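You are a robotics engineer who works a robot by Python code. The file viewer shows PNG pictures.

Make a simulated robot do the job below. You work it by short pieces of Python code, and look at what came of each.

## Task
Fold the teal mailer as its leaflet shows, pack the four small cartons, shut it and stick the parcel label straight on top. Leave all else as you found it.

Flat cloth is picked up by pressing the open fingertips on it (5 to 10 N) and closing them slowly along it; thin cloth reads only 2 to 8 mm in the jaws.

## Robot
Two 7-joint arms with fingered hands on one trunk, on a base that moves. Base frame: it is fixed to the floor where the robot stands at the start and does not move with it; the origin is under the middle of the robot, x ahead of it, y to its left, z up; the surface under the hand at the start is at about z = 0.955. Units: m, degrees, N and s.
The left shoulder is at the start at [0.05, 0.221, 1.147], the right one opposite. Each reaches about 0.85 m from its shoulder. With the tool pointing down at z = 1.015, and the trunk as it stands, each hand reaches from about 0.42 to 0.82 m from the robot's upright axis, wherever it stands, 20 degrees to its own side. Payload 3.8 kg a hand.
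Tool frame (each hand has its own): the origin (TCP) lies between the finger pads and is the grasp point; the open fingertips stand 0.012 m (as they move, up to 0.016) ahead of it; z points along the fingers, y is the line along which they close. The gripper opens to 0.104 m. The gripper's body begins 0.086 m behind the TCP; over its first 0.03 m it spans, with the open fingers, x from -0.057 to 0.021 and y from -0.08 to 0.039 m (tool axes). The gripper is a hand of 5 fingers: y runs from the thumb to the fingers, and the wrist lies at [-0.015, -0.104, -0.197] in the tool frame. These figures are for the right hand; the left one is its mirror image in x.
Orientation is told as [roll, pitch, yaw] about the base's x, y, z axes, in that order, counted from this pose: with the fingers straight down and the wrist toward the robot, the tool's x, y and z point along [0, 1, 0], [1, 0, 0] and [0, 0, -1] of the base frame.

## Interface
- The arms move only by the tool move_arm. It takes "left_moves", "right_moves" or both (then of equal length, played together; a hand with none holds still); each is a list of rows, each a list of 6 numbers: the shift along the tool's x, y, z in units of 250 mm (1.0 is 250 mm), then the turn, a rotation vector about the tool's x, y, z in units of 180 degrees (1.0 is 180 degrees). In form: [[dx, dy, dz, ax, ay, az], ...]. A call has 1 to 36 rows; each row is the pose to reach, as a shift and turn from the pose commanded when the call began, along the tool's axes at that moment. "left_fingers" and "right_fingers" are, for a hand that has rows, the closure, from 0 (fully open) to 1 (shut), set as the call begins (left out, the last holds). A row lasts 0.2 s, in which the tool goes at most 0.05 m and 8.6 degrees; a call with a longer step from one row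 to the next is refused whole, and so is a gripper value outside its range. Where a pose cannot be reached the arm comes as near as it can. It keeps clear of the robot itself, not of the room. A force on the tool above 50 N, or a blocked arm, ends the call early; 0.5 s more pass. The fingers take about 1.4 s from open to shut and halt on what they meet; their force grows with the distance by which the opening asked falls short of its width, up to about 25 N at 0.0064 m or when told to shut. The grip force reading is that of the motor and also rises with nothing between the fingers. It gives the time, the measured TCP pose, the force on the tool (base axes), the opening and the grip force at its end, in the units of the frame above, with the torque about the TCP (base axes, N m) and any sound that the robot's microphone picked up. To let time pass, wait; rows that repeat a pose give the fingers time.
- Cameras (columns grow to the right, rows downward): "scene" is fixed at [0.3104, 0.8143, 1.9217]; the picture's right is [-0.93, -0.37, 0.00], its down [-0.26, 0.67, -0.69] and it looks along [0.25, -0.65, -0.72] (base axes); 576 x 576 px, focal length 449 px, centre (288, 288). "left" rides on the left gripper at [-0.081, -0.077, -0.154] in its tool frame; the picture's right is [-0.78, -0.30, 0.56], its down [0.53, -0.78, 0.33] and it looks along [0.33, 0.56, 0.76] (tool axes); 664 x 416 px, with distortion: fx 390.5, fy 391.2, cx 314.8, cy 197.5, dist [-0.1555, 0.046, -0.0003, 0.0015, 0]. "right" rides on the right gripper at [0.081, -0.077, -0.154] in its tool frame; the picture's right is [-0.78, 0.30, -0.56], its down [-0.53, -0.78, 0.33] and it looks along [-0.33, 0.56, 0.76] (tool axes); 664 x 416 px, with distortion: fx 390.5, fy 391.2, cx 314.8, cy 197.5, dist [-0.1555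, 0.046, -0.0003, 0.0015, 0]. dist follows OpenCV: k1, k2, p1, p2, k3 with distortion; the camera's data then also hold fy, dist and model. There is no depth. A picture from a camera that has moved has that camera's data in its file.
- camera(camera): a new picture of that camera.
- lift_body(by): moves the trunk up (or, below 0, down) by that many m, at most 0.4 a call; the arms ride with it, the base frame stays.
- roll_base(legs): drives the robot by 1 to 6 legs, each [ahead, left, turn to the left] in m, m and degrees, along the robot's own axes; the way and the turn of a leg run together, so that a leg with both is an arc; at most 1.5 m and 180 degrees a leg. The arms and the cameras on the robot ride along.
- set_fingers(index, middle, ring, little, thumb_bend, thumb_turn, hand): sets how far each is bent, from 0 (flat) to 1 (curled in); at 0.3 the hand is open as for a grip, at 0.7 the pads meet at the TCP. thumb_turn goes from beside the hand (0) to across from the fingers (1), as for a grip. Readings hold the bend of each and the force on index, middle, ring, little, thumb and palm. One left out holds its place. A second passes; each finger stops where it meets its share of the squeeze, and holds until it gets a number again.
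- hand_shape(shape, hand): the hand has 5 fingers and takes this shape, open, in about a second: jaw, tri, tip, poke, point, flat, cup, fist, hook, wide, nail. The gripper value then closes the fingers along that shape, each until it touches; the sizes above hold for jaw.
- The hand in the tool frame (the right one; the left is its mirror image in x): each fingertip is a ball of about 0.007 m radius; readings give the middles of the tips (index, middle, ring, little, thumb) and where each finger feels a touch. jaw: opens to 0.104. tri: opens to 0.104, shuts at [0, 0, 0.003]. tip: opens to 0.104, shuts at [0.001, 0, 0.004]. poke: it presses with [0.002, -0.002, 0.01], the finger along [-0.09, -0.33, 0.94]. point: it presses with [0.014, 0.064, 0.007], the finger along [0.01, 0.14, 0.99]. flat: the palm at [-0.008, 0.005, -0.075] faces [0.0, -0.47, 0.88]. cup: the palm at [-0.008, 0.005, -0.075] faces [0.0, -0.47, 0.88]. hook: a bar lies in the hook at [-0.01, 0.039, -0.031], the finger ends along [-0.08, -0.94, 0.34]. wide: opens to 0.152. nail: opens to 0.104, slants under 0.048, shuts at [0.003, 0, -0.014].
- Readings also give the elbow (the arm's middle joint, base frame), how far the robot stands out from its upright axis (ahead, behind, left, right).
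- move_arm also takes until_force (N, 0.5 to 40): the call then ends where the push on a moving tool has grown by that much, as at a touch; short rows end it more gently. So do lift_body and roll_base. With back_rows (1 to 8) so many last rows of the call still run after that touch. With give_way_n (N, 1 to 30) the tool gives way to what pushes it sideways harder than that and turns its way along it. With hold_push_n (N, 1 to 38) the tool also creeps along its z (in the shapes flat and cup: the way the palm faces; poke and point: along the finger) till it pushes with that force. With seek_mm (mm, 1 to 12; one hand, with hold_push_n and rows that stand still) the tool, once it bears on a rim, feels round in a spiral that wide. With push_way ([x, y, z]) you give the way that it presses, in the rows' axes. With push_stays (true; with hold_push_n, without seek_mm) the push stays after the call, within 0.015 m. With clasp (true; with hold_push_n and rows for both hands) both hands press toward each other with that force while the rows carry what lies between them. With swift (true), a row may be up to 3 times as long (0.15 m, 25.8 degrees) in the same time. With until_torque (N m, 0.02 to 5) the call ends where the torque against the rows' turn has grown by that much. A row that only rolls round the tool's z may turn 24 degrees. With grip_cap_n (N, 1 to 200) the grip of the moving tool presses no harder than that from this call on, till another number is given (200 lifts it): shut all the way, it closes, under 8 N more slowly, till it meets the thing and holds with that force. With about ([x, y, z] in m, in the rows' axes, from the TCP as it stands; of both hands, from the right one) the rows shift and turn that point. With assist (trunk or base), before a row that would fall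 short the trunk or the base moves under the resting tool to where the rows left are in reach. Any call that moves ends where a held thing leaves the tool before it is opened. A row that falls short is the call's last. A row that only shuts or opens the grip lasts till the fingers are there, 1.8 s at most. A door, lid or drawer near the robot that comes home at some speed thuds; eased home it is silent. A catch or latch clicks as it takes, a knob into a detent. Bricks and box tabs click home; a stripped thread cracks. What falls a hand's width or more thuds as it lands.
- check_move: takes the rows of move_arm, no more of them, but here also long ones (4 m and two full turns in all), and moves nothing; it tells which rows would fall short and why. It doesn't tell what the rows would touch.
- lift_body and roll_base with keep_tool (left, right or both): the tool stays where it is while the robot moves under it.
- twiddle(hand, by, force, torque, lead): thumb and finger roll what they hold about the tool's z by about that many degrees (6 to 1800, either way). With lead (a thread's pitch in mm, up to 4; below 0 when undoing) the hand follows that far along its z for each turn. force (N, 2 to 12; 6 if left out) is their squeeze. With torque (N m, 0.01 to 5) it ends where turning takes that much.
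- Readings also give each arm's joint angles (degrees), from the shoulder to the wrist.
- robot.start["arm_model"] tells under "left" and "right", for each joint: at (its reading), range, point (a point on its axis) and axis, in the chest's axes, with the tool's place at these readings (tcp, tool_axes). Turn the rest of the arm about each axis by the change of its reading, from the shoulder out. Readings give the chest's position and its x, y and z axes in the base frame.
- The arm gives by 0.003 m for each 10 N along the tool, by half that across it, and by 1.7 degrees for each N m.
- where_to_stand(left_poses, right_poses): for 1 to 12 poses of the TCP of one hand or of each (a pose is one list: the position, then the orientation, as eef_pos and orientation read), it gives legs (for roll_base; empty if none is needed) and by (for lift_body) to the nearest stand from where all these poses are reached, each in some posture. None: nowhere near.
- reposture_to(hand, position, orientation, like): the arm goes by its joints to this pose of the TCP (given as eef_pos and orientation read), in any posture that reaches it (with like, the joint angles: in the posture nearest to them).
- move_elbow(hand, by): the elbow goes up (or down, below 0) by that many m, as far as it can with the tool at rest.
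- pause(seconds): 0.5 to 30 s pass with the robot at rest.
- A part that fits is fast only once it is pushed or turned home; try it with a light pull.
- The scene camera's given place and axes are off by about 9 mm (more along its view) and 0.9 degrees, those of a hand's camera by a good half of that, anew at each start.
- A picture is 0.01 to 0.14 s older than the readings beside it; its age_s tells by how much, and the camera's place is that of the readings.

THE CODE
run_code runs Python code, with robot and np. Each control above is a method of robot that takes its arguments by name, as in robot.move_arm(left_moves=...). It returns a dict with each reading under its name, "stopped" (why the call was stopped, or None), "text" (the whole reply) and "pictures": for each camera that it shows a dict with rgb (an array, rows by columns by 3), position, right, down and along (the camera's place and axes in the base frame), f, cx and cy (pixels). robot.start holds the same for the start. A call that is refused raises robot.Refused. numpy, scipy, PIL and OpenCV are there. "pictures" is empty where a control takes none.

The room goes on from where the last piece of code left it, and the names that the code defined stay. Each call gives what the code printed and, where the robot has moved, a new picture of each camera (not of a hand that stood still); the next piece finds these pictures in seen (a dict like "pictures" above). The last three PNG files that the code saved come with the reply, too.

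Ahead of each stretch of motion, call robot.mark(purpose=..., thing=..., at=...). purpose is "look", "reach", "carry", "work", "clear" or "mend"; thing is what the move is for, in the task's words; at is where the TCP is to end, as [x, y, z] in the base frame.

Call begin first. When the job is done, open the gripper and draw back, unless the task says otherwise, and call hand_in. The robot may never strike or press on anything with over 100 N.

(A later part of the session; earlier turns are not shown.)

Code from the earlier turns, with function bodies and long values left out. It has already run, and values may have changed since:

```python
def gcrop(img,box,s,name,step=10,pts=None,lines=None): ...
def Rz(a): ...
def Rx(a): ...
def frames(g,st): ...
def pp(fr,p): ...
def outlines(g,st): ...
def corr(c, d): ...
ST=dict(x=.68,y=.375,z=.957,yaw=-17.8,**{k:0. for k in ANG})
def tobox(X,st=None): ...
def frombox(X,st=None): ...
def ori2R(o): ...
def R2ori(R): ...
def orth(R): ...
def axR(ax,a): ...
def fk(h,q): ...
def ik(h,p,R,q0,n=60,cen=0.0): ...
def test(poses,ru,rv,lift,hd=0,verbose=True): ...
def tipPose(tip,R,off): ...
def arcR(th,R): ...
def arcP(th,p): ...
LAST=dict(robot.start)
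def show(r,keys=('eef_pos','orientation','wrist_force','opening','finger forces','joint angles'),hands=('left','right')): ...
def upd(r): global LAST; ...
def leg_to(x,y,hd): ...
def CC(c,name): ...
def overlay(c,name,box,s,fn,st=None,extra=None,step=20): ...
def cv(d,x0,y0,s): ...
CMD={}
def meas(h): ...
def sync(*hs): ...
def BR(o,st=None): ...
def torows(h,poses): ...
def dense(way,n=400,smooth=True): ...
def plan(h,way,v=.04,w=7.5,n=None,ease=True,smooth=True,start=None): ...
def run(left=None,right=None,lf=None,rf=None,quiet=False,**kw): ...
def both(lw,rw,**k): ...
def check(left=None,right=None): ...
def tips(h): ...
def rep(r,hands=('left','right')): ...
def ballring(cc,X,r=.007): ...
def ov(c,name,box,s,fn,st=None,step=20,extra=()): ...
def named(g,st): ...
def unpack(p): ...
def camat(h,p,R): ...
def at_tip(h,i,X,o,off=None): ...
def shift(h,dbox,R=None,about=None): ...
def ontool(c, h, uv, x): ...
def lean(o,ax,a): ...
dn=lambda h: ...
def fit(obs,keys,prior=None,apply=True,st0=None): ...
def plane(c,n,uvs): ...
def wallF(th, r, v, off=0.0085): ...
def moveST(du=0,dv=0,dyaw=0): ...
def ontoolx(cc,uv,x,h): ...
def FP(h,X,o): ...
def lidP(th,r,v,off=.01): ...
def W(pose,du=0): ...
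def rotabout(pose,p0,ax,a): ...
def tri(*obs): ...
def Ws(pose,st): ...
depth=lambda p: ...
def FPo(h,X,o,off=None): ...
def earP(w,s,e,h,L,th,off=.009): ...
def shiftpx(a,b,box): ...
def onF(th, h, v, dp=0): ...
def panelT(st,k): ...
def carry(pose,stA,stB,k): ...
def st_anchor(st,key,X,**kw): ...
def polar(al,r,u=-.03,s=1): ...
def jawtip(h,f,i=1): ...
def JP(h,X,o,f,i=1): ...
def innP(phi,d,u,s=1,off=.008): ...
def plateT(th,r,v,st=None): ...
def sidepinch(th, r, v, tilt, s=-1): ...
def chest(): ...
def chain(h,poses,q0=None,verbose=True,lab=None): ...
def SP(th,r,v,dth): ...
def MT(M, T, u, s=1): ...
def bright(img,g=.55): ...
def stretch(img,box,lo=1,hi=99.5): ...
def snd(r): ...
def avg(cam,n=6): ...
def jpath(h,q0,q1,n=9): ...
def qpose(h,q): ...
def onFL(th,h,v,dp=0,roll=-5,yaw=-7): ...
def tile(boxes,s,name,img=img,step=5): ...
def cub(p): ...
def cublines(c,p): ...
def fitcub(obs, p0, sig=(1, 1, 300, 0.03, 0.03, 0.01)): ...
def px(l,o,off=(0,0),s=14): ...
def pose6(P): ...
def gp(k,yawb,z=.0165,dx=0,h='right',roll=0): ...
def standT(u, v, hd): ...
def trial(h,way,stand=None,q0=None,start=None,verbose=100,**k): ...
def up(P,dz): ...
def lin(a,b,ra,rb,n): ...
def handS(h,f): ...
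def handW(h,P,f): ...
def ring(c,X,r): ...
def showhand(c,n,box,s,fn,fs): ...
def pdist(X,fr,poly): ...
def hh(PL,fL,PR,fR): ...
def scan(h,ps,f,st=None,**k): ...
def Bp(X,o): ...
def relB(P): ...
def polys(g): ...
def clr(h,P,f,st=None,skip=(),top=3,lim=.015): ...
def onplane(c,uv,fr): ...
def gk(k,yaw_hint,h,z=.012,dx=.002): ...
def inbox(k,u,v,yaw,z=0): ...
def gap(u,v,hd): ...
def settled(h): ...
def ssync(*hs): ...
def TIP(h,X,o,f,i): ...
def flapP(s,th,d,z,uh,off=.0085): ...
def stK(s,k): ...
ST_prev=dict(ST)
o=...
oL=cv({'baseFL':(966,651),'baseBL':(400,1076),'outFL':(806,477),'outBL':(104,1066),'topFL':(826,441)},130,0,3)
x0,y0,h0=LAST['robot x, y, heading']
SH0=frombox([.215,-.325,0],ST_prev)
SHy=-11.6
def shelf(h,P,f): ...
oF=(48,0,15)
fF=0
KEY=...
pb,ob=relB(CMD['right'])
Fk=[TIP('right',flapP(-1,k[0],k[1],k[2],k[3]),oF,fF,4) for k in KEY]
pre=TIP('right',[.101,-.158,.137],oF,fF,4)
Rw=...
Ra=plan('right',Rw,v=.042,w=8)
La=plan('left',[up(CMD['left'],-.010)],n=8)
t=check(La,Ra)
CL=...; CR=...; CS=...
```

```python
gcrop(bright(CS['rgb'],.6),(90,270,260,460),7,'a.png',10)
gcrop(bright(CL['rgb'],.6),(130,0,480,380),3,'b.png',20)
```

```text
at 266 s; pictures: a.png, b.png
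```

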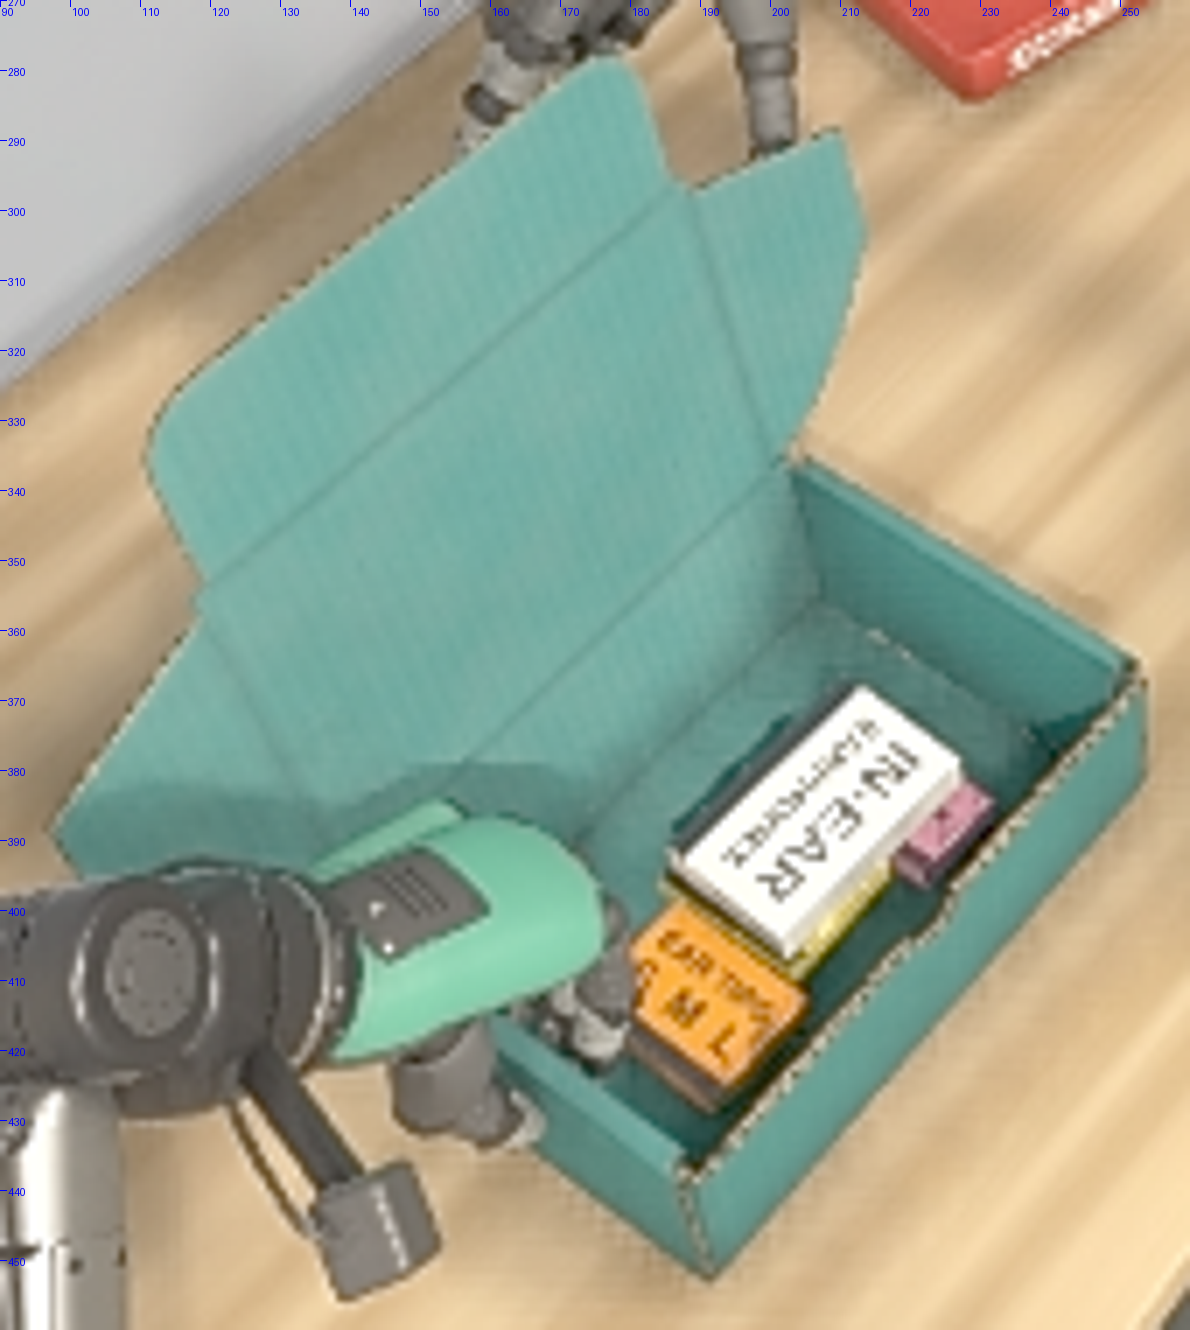

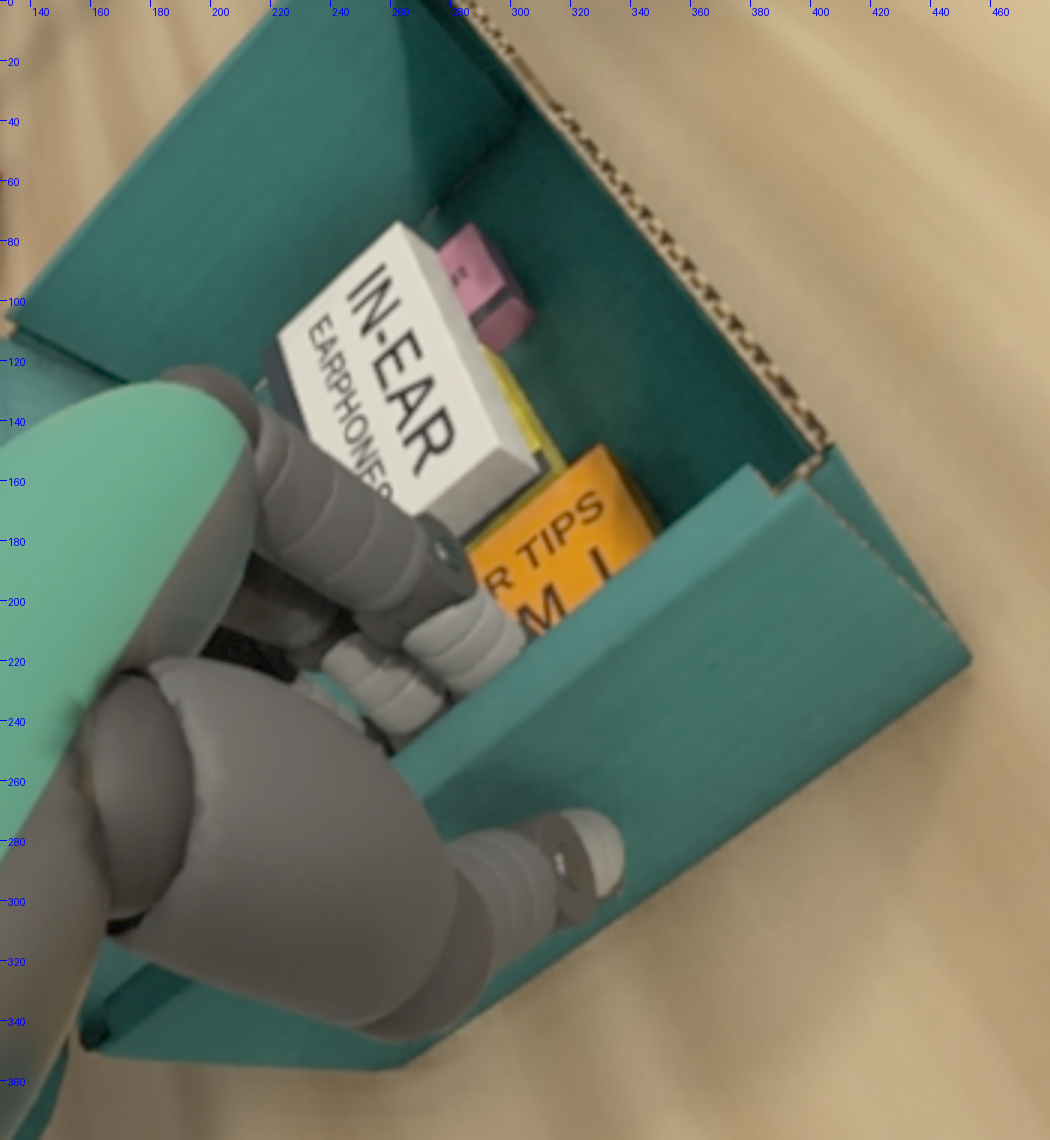

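```python
o=cv({'d1L':(50,833),'d1R':(838,127),'d2R':(868,238),'baseFL':(709,1282),'baseFR':(1148,773),'topFL':(690,1173),'topFR':(1143,678),'lid1L':(194,602),'lid1R':(684,188),'outBR':(806,455)},90,270,7)
oL=cv({'baseFL':(972,658),'baseBL':(395,1068),'outFL':(806,479),'outBL':(96,1053),'topFL':(829,445)},130,0,3)
fit([('scene',CS,o),('left',CL,oL)],['x','y','yaw','F','B','oL'])
ssync('right')
Fk=[TIP('right',flapP(-1,k[0],k[1],k[2],k[3]),oF,fF,4) for k in KEY]
Ra=plan('right',Fk[:5],v=.011); print(len(Ra),[tobox(P[0]).round(3).tolist() for P in Ra])
La=plan('left',[shift('left',[.001,0,-.004])],n=2)
robot.mark(purpose='work',thing='right dust flap of the teal mailer',at=[float(x) for x in Fk[-1][0]])
r=run(La,Ra); snd(r)
CS=avg('scene',8); CR=avg('right',3); st=stK(-1,KEY[4]); ov(CS,'scene',(90,250,280,460),5,'a.png',st); ov(CR,'right',(0,0,664,416),2,'b.png',st)
```

```text
fit rms 0.84 {'x': '0.6891+-0.0005', 'y': '0.3815+-0.0004', 'yaw': '-13.4+-0.1', 'F': '86.0+-0.6', 'B': '85.8+-0.3', 'oL': '89.3+-0.6'}
right settled-CMD [ 0.8  1.7 -2.3] meas-CMD [ 0.2  2.5 -2.7]
9 [[0.167, -0.139, 0.137], [0.157, -0.141, 0.139], [0.147, -0.143, 0.139], [0.137, -0.142, 0.139], [0.127, -0.142, 0.139], [0.116, -0.141, 0.14], [0.107, -0.137, 0.142], [0.099, -0.131, 0.145], [0.096, -0.127, 0.147]]
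t 267.9 stopped: None ['left_touch: [[-0.0091, 0.0027, 0.0033], [0.0108, 0.0001, 0.0035], [0.0272, -0.0009, -0.0007], [0.0419, -0.0011, -0.012], [-0.0022, -0.0076, 0.0018]]', 'right_touch: [-, -, -, -, [0.0038, -0.0692, 0.0055]]', "left joints allow a turn about the tool's z of: [130.0, -220.0]", "right joints allow a turn about the tool's z of: [100.0, -70.0]"]
  left box [-0.0071  0.1057  0.0432] ori [  0.5   0.  -95.5] err [-3.3  0.9  9.7] F [-2.3  1.7 17.4] ff [13.3, 8.7, 3.3, 1.1, 27.6, 0.1] open 0.0058 q [70.6, 38.2, -43.5, 94.5, 95.4, -91.8, -42.7]
     idx [-0.0157  0.0993  0.0401] mid [0.0047 0.0988 0.0405] thumb [-0.008   0.1184  0.042 ]
  right box [ 0.0938 -0.1296  0.1487] ori [48.1 -0.2 15.1] err [-2.3 -2.2  2. ] F [ 1.8 -0.8 -0.2] ff [0.1, 0.1, 0.0, 0.1, 2.1, 0.1] open 0.0987 q [90.3, 47.0, -63.9, 76.0, 115.0, -61.8, 20.7]
     idx [ 0.1483 -0.1083  0.1513] mid [ 0.1528 -0.1183  0.1378] thumb [ 0.0353 -0.1449  0.1478]
['time_s: 267.9']
at 268 s; pictures: scene, right, a.png, b.png
```

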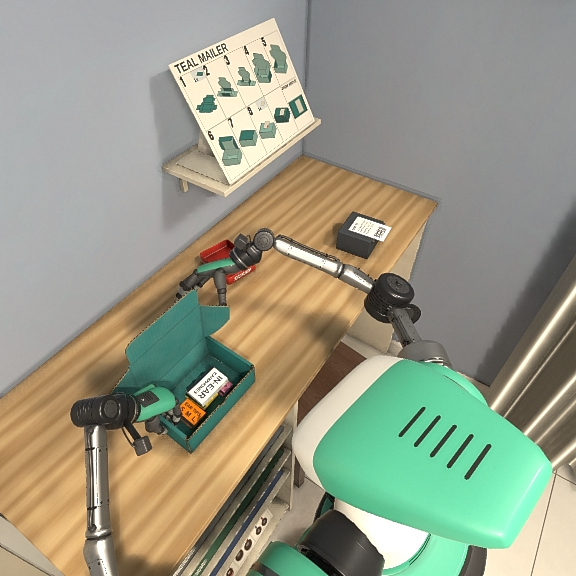

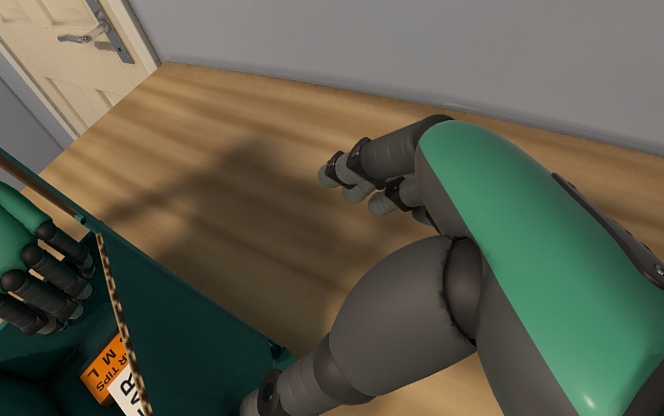

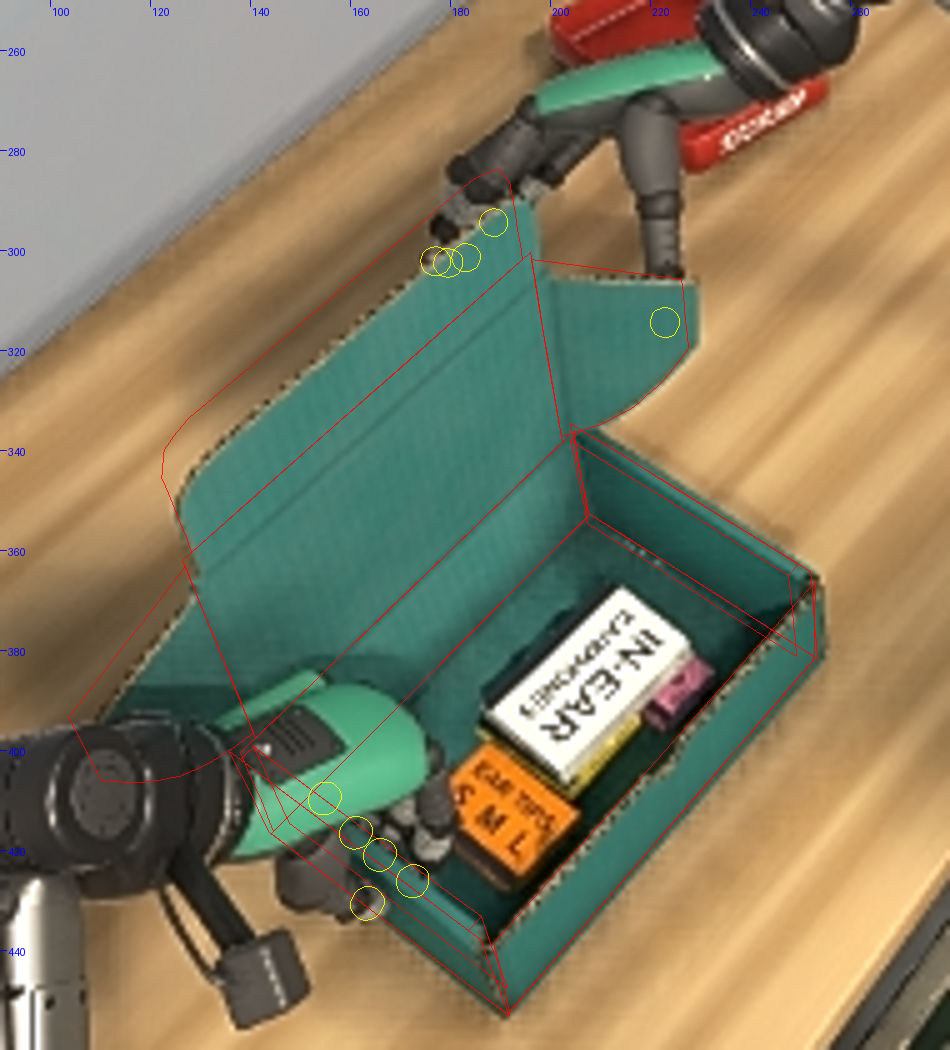

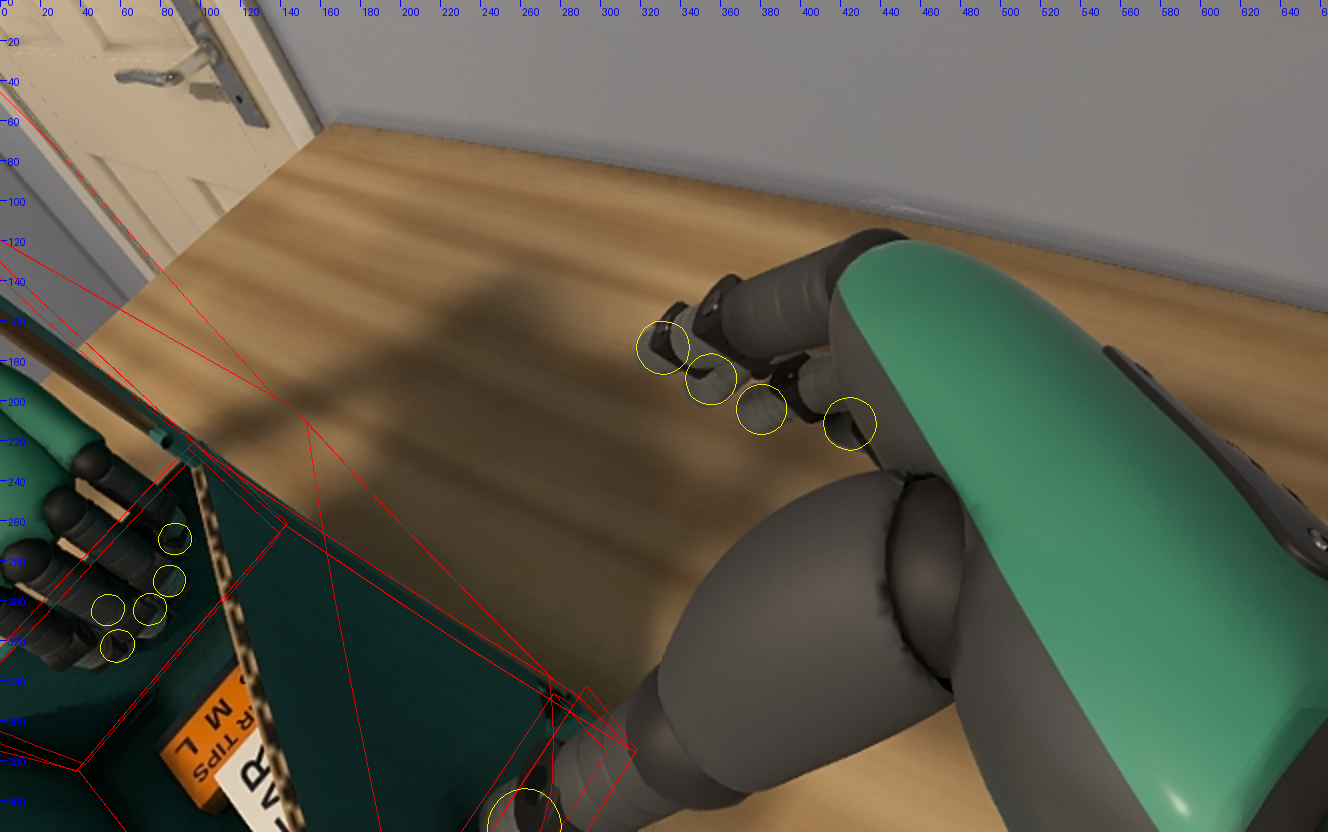

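```python
moveST(-.001,0,-.5)
Fk=[TIP('right',flapP(-1,k[0],k[1]-.002,k[2],k[3]),oF,fF,4) for k in KEY]
Ra=plan('right',Fk[5:],v=.011); print(len(Ra))
r=run(None,Ra); snd(r); print(LAST['left_wrist_force'])
CS=avg('scene',8); CR=avg('right',3); CL=avg('left',3); st=stK(-1,KEY[-1]); ov(CS,'scene',(90,250,280,460),5,'a.png',st); ov(CR,'right',(0,0,664,416),2,'b.png',st)
```

```text
6
t 269.6 stopped: None ['left_touch: [[-0.0088, 0.0026, 0.0032], [0.0111, 0.001, 0.0027], [0.0274, -0.0005, 0.0001], -, [-0.0022, -0.0084, 0.0005]]', 'right_touch: [-, -, -, -, [0.0035, -0.0601, 0.0061]]', "right joints allow a turn about the tool's z of: [90.0, -70.0]"]
  right box [ 0.1007 -0.0828  0.1683] ori [47.9  0.  15.4] err [-4.2 -1.8  1.6] F [-1.2 -2.2  0.5] ff [0.0, 0.0, 0.0, 0.1, 2.9, 0.0] open 0.0977 q [95.0, 42.0, -67.2, 75.5, 112.9, -59.8, 26.8]
     idx [ 0.1551 -0.0613  0.1707] mid [ 0.1597 -0.0713  0.1573] thumb [ 0.0422 -0.0976  0.168 ]
['time_s: 269.6']
[-0.7, 3.6, 17.1]
at 270 s; pictures: scene, right, a.png, b.png
```

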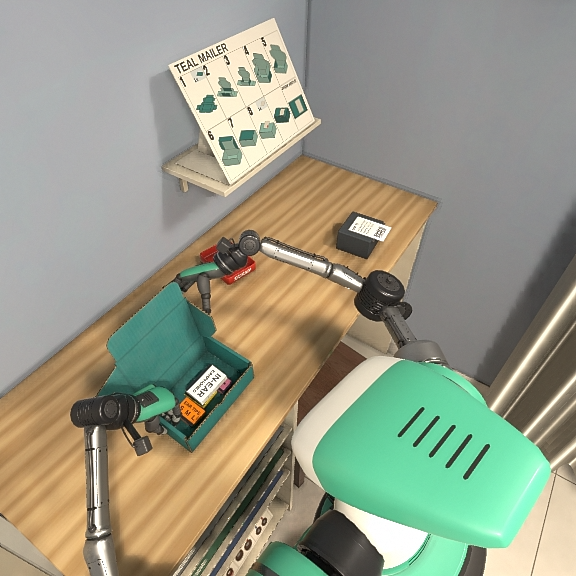

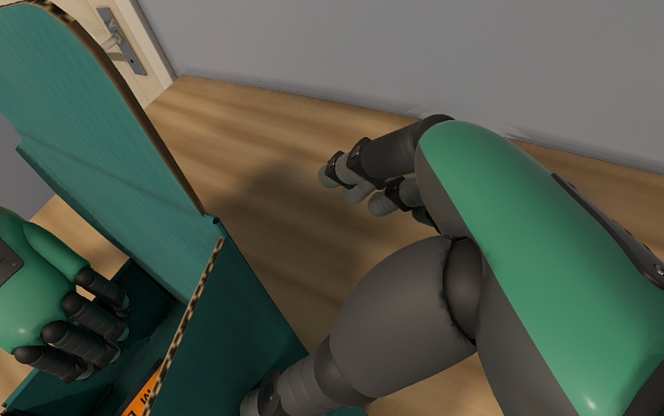

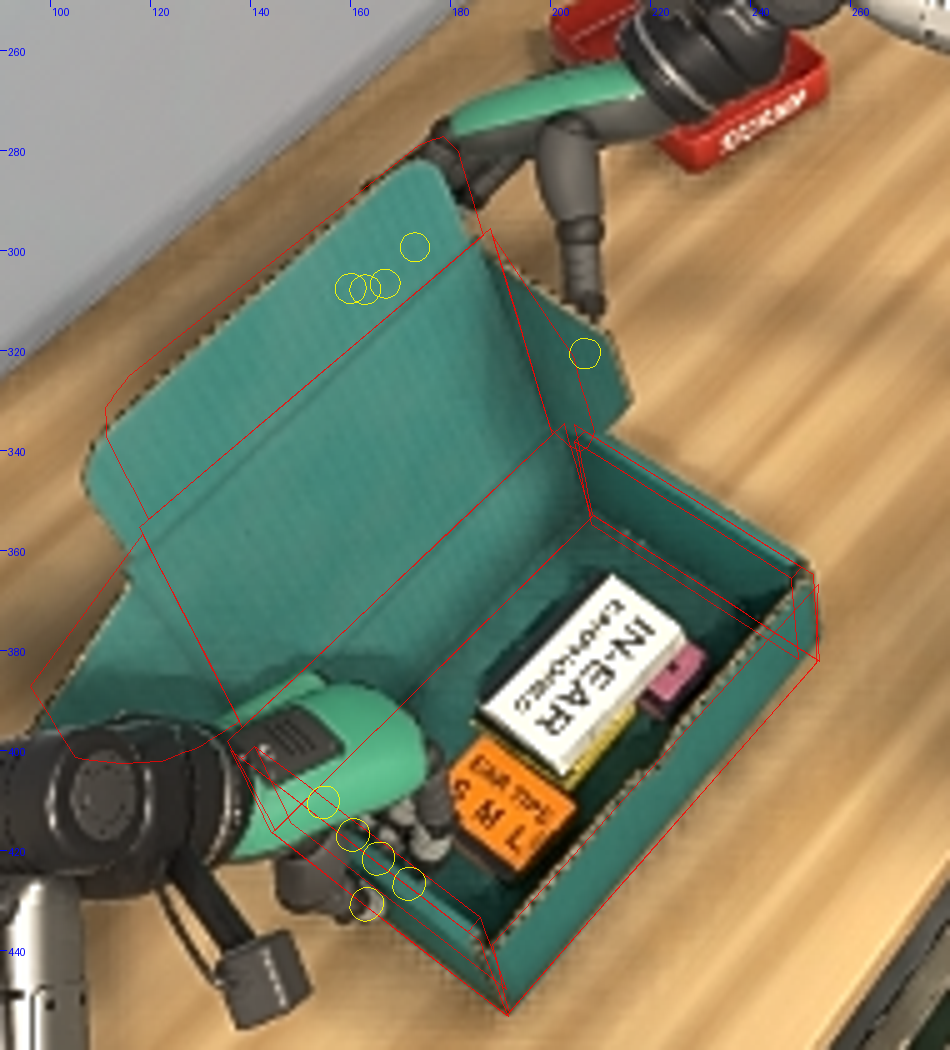

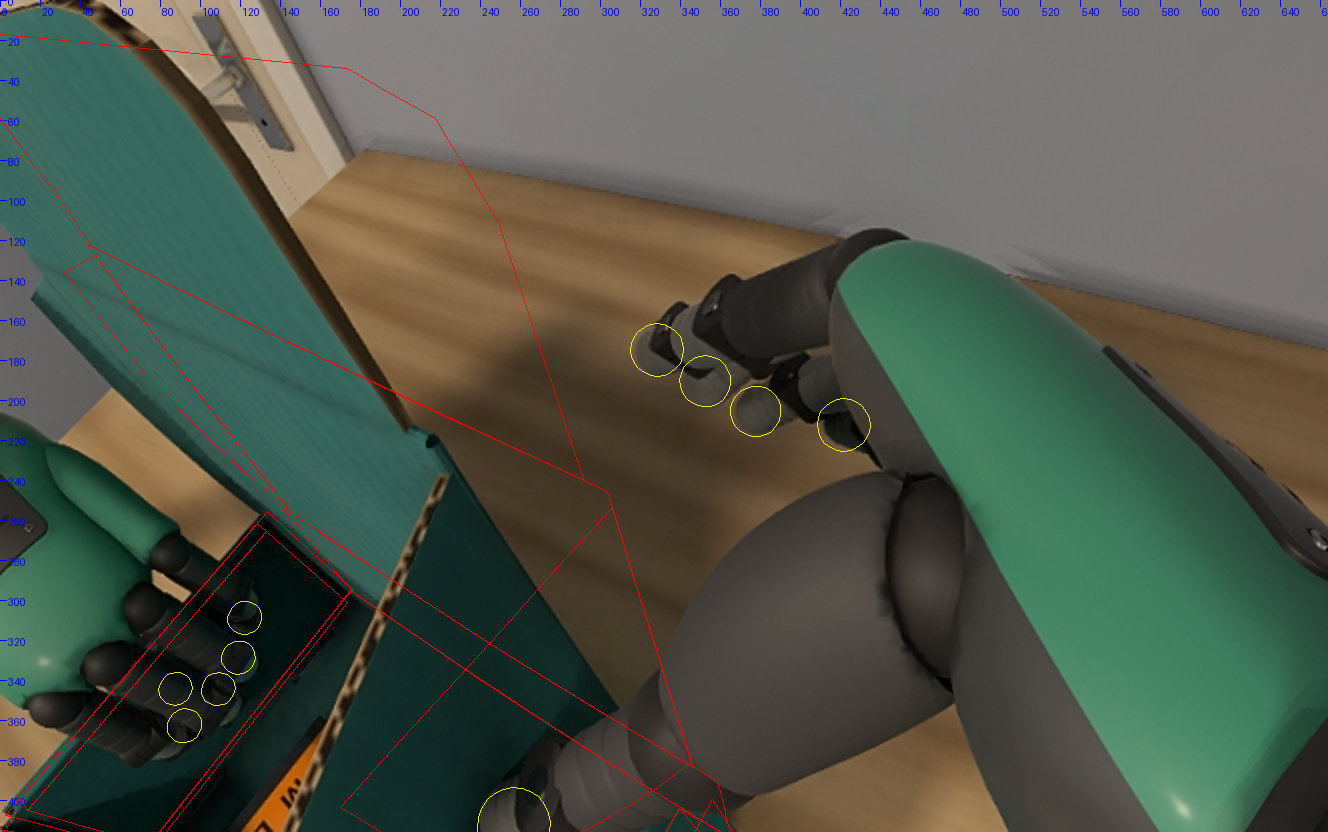

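```python
gcrop(bright(CS['rgb'],.6),(90,270,260,460),7,'a.png',10)
gcrop(bright(CR['rgb'],.6),(0,0,400,416),3,'b.png',20)
gcrop(bright(CL['rgb'],.6),(0,0,480,380),2,'c.png',20)
```

```text
at 270 s; pictures: a.png, b.png, c.png
```

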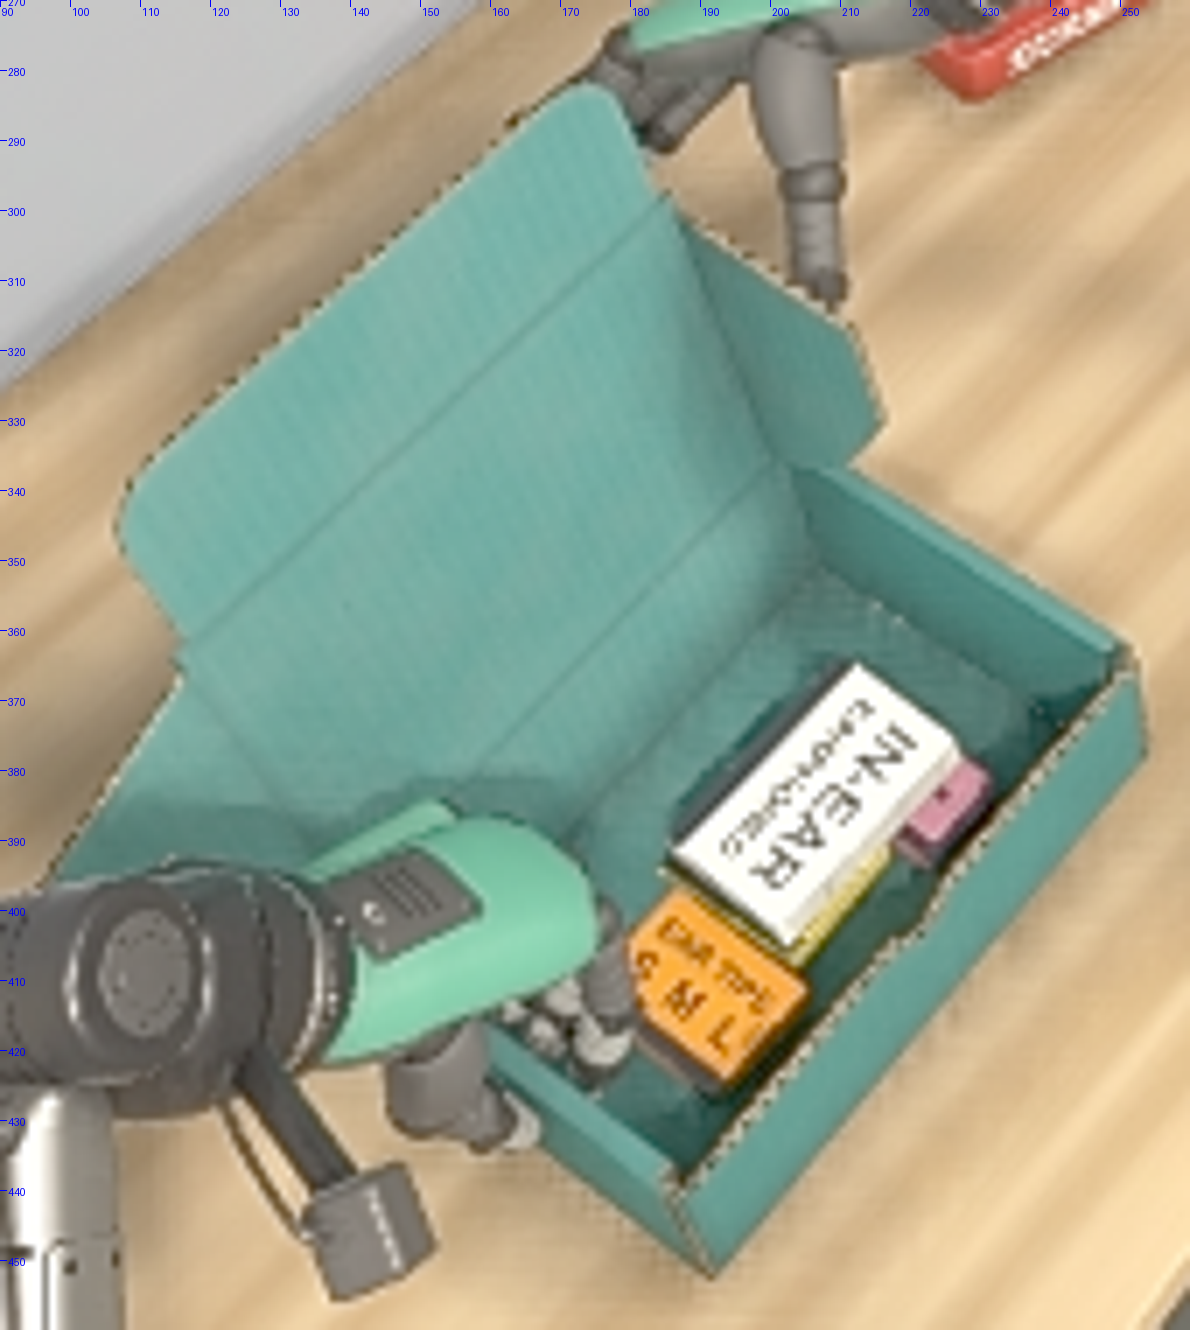

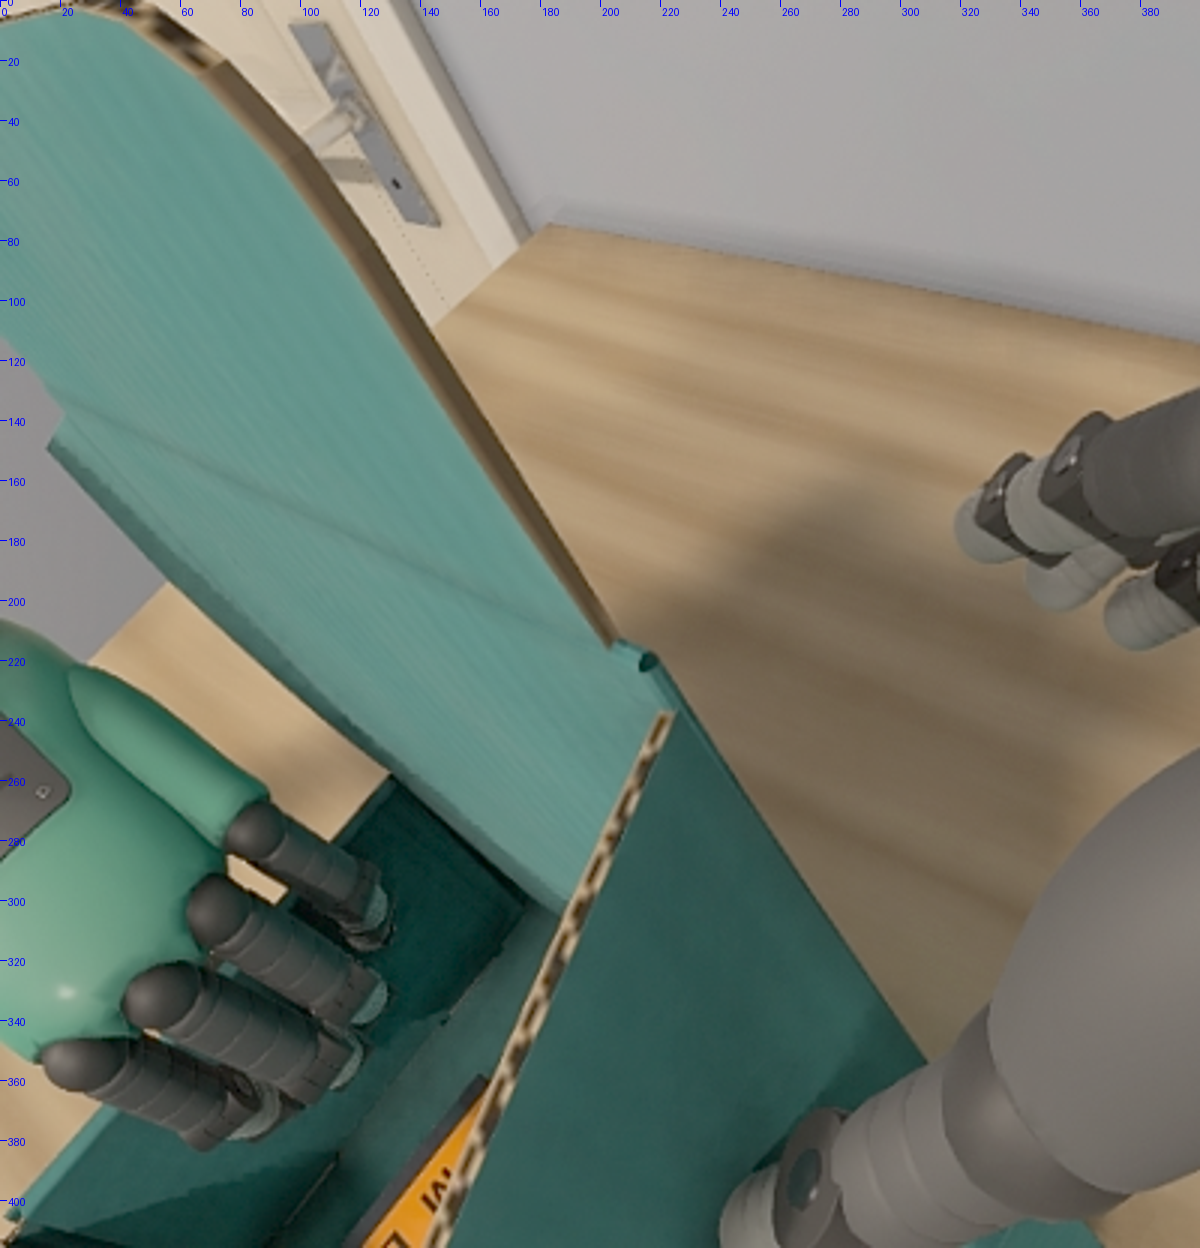

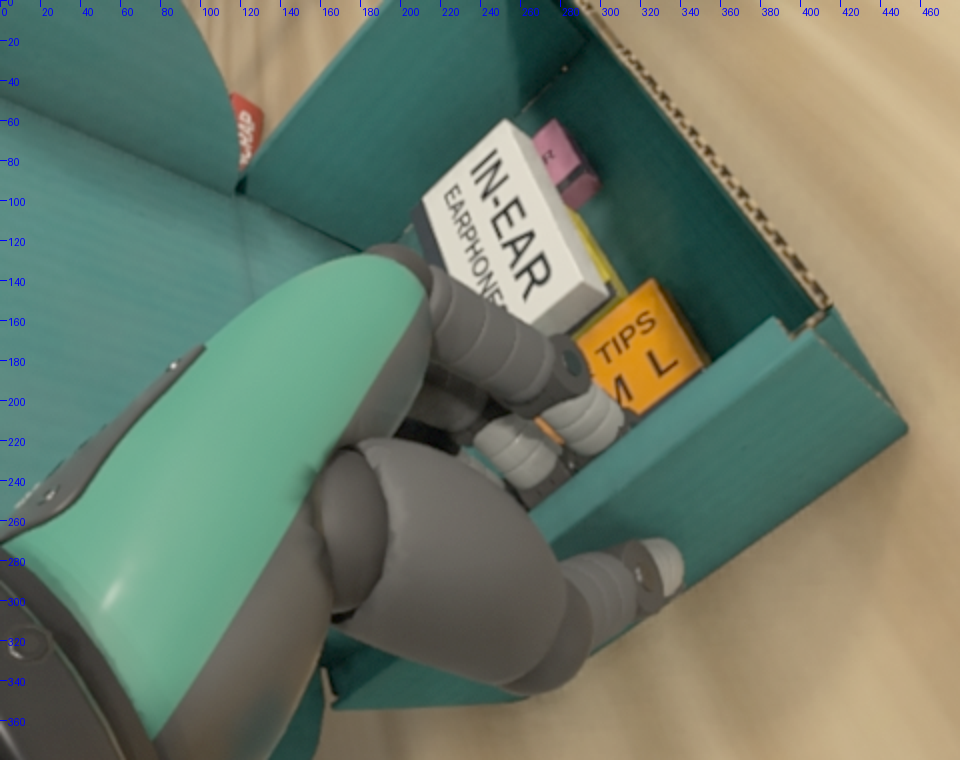

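```python
o=cv({'d1R':(851,326),'d2R':(886,418),'baseFL':(711,1280),'baseFR':(1149,755),'topFL':(676,1190),'topFR':(1135,665),'lid1L':(170,661),'lid1R':(668,190)},90,270,7)
oL=cv({'baseFL':(908,429),'outFL':(812,328),'outBL':(333,709),'topFL':(830,305)},0,0,2)
oR=cv({'lid1R':(648,658),'d1L':(48,449),'outBL':(392,772)},0,0,3)
s0=dict(ST); s0['dR']=85
st=fit([('scene',CS,o),('left',CL,oL),('right',CR,oR)],['x','y','z','yaw','roll','pitch','F','B','lid','dR'],st0=s0,apply=False)
```

```text
fit rms 0.81 {'x': '0.6881+-0.0008', 'y': '0.3808+-0.0007', 'z': '0.9674+-0.0008', 'yaw': '-14.1+-0.2', 'roll': '-5.2+-0.2', 'pitch': '0.0+-0.5', 'F': '85.6+-0.6', 'B': '92.6+-3.3', 'lid': '-6.6+-5.2', 'dR': '84.6+-1.3'}
at 270 s; pictures: none, as the robot has not moved
```

```python
Ra=plan('right',[shift('right',[-.003,.001,-.014]),shift('right',[-.005,.001,-.028])],v=.008); print(len(Ra))
r=run(None,Ra); snd(r); print(LAST['left_wrist_force'])
CS=avg('scene',8); CR=avg('right',3); CL=avg('left',3); st=dict(ST); st['dR']=100; ov(CS,'scene',(90,250,280,460),5,'a.png',st); ov(CR,'right',(0,0,664,416),2,'b.png',st)
```

```text
5
t 271.4 stopped: None ['left_touch: [[-0.0095, 0.0029, 0.0029], [0.0113, 0.0012, 0.0024], [0.0265, -0.0004, -0.0003], [0.0423, -0.0027, -0.0133], [-0.0017, -0.0068, 0.0025]]', 'right_touch: [-, -, -, -, [0.0057, -0.0542, 0.006]]', "right joints allow a turn about the tool's z of: [100.0, -70.0]"]
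  right box [ 0.0971 -0.0836  0.1378] ori [48.   0.1 15.3] err [-2.8 -3.6 -0.9] F [-0.6 -1.5  1.2] ff [0.0, 0.1, 0.1, 0.0, 2.0, 0.0] open 0.096 q [91.5, 43.8, -67.1, 78.6, 112.1, -57.1, 26.2]
     idx [ 0.1515 -0.0621  0.1401] mid [ 0.156  -0.0722  0.1266] thumb [ 0.0405 -0.0967  0.1375]
['time_s: 271.4']
[0.7, -1.2, 17.6]
at 273 s; pictures: scene, right, a.png, b.png
```

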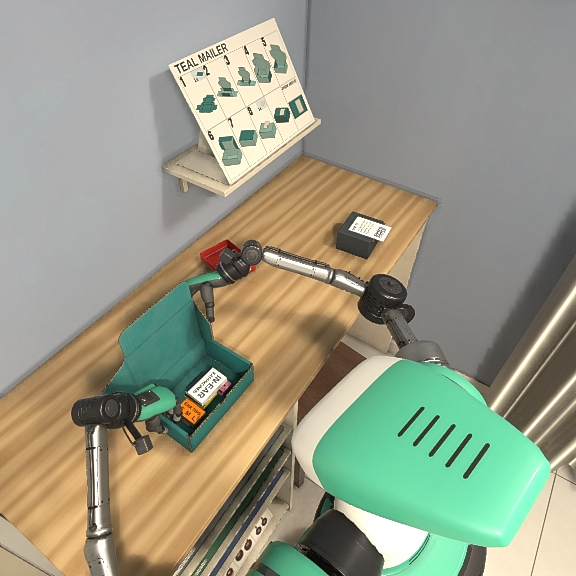

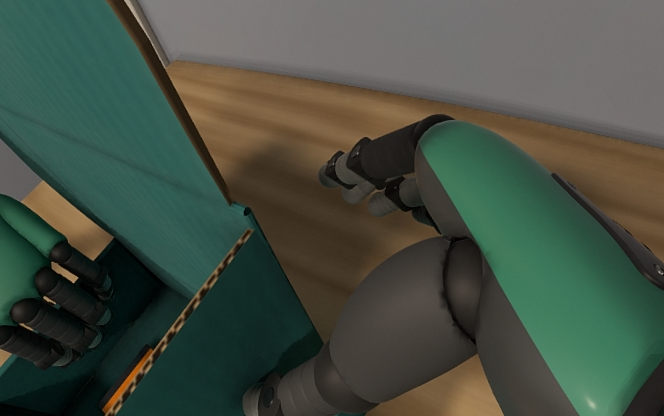

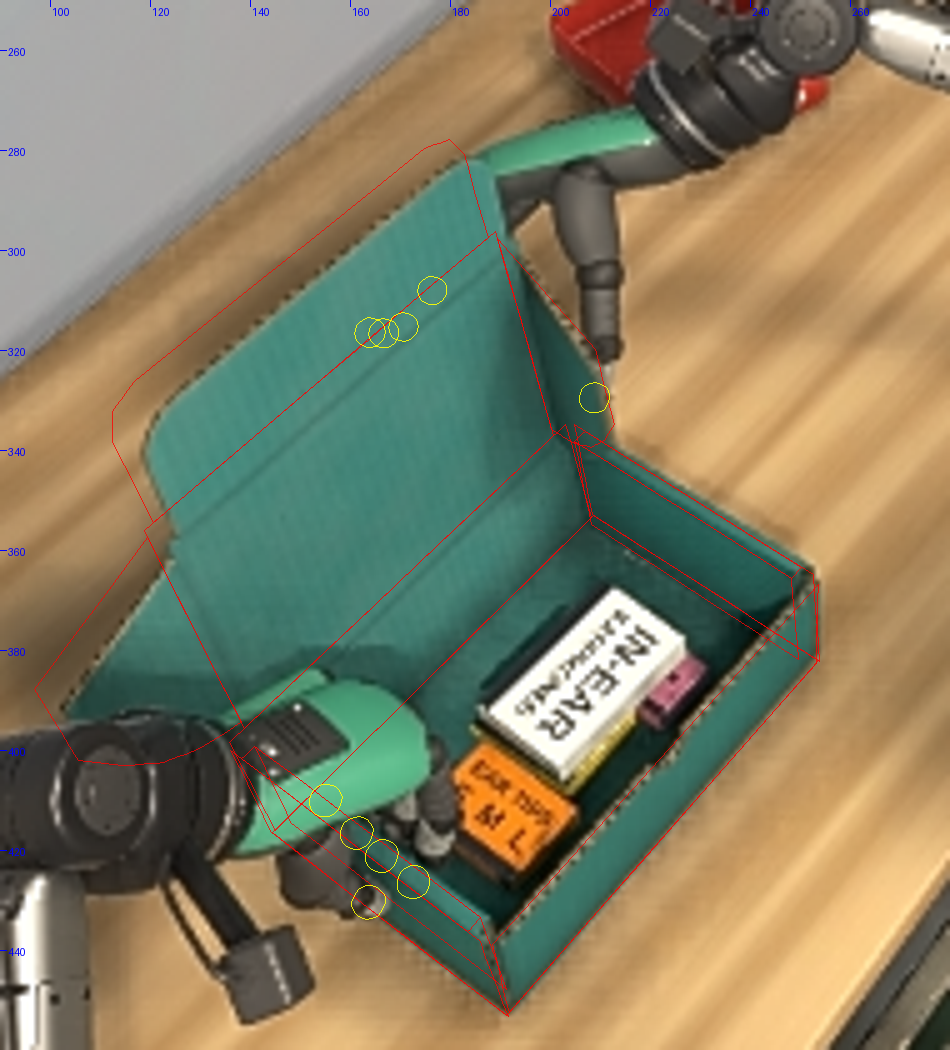

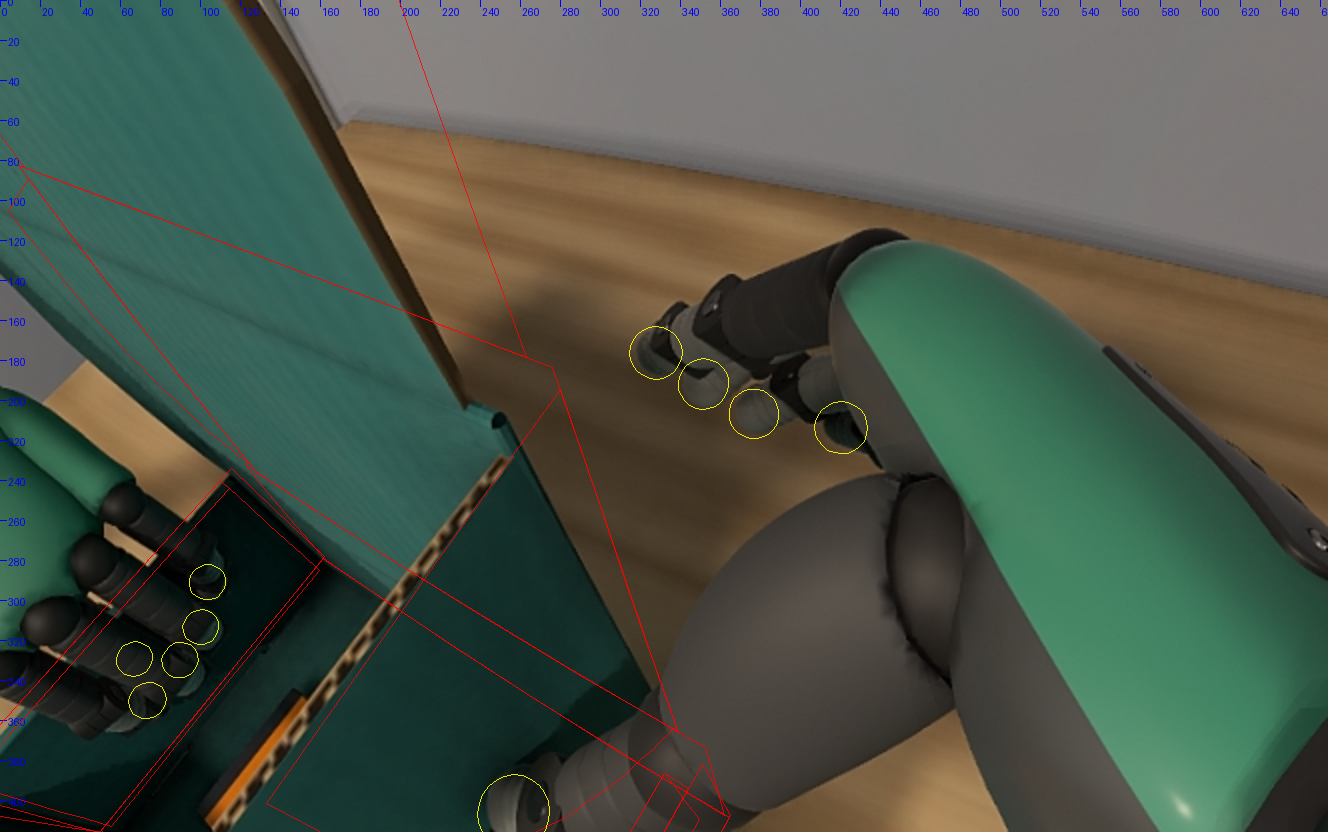

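```python
ssync('right'); ST['dR']=48; ST['B']=86
fT=.45; oT=(0,-8,10)
th0=tobox(tips('right')[4]); print(th0)
A=TIP('right',[.042,-.122,.143],(48,0,15),.12,4)
B_=TIP('right',[.062,-.150,.165],(45,0,15),.3,4)
C_=TIP('right',[.058,-.146,.22],(32,-3,14),fT,4)
D_=Bp([.086,-.07,.245],(12,-8,12)); E_=Bp([.086,-.005,.236],oT); F_=Bp([.086,.012,.227],oT)
Ra=plan('right',[A,B_,C_,D_,E_,F_],v=.03,w=7); n=len(Ra); print(n)
fs=[min(fT,.14*(i+1)) for i in range(n)]
scan('right',Ra,fs,lim=.012); print('hh',round(min(hh(CMD['left'],.93,P,f) for P,f in zip(Ra,fs)),3),'shelf',round(min(shelf('right',P,f) for P,f in zip(Ra,fs)),3))
print(clr('right',F_,.98,top=6))
w,qs=chain('right',Ra,verbose=3); check(None,Ra)
```

```text
right settled-CMD [-1.7 -3.6  0.3] meas-CMD [-2.8 -3.6 -0.9]
[ 0.04052795 -0.09674615  0.13747284]
12
    right 0 [ 0.095 -0.097  0.141] [('dR:th', -10), ('dR:tip4', 12)]
    right 1 [ 0.098 -0.122  0.15 ] [('dR:tip4', -5), ('dR:th', 0)]
    right 8 [ 0.085 -0.055  0.244] [('T:f0', 11), ('T:f1', 12)]
    right 9 [ 0.086 -0.027  0.241] [('T:f0', 7), ('T:f1', 9), ('T:f2', 12)]
    right 10 [0.086 0.    0.234] [('T:f0', 3), ('T:f1', 6), ('T:f2', 9)]
    right 11 [0.086 0.012 0.227] [('T:f0', 0), ('T:f1', 1), ('T:palm', 2)]
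hh 0.11 shelf 0.098
[('T:tip0', -5), ('T:f0', -3), ('T:tip1', -1), ('lid:tip0', 0), ('T:f1', 1), ('lid:tip1', 1)]
   0 err 0.000 0.0 [ 86.  44. -59.  79. 107. -61.  27.] elbow [-0.25 -0.39  0.15] wrist [ 0.03 -0.28  0.26]
   3 err 0.000 0.0 [ 91.  41. -50.  73.  98. -75.  25.] elbow [-0.24 -0.38  0.17] wrist [ 0.03 -0.3   0.34]
   6 err 0.000 0.0 [105.  39. -61.  81.  87. -77.  33.] elbow [-0.24 -0.37  0.23] wrist [-0.01 -0.22  0.41]
   9 err 0.000 0.0 [116.  26. -75.  82.  75. -80.  44.] elbow [-0.22 -0.31  0.28] wrist [-0.04 -0.08  0.42]
   11 err 0.000 0.0 [118.  20. -79.  80.  72. -80.  49.] elbow [-0.21 -0.28  0.29] wrist [-0.04 -0.03  0.41]
check: every row is in reach
right fingertips at the last pose, as now bent (base frame): [[0.834, 0.375, 1.189], [0.834, 0.358, 1.188], [0.832, 0.341, 1.191], [0.826, 0.327, 1.211], [0.719, 0.377, 1.175]]
at 276 s; pictures: scene
```

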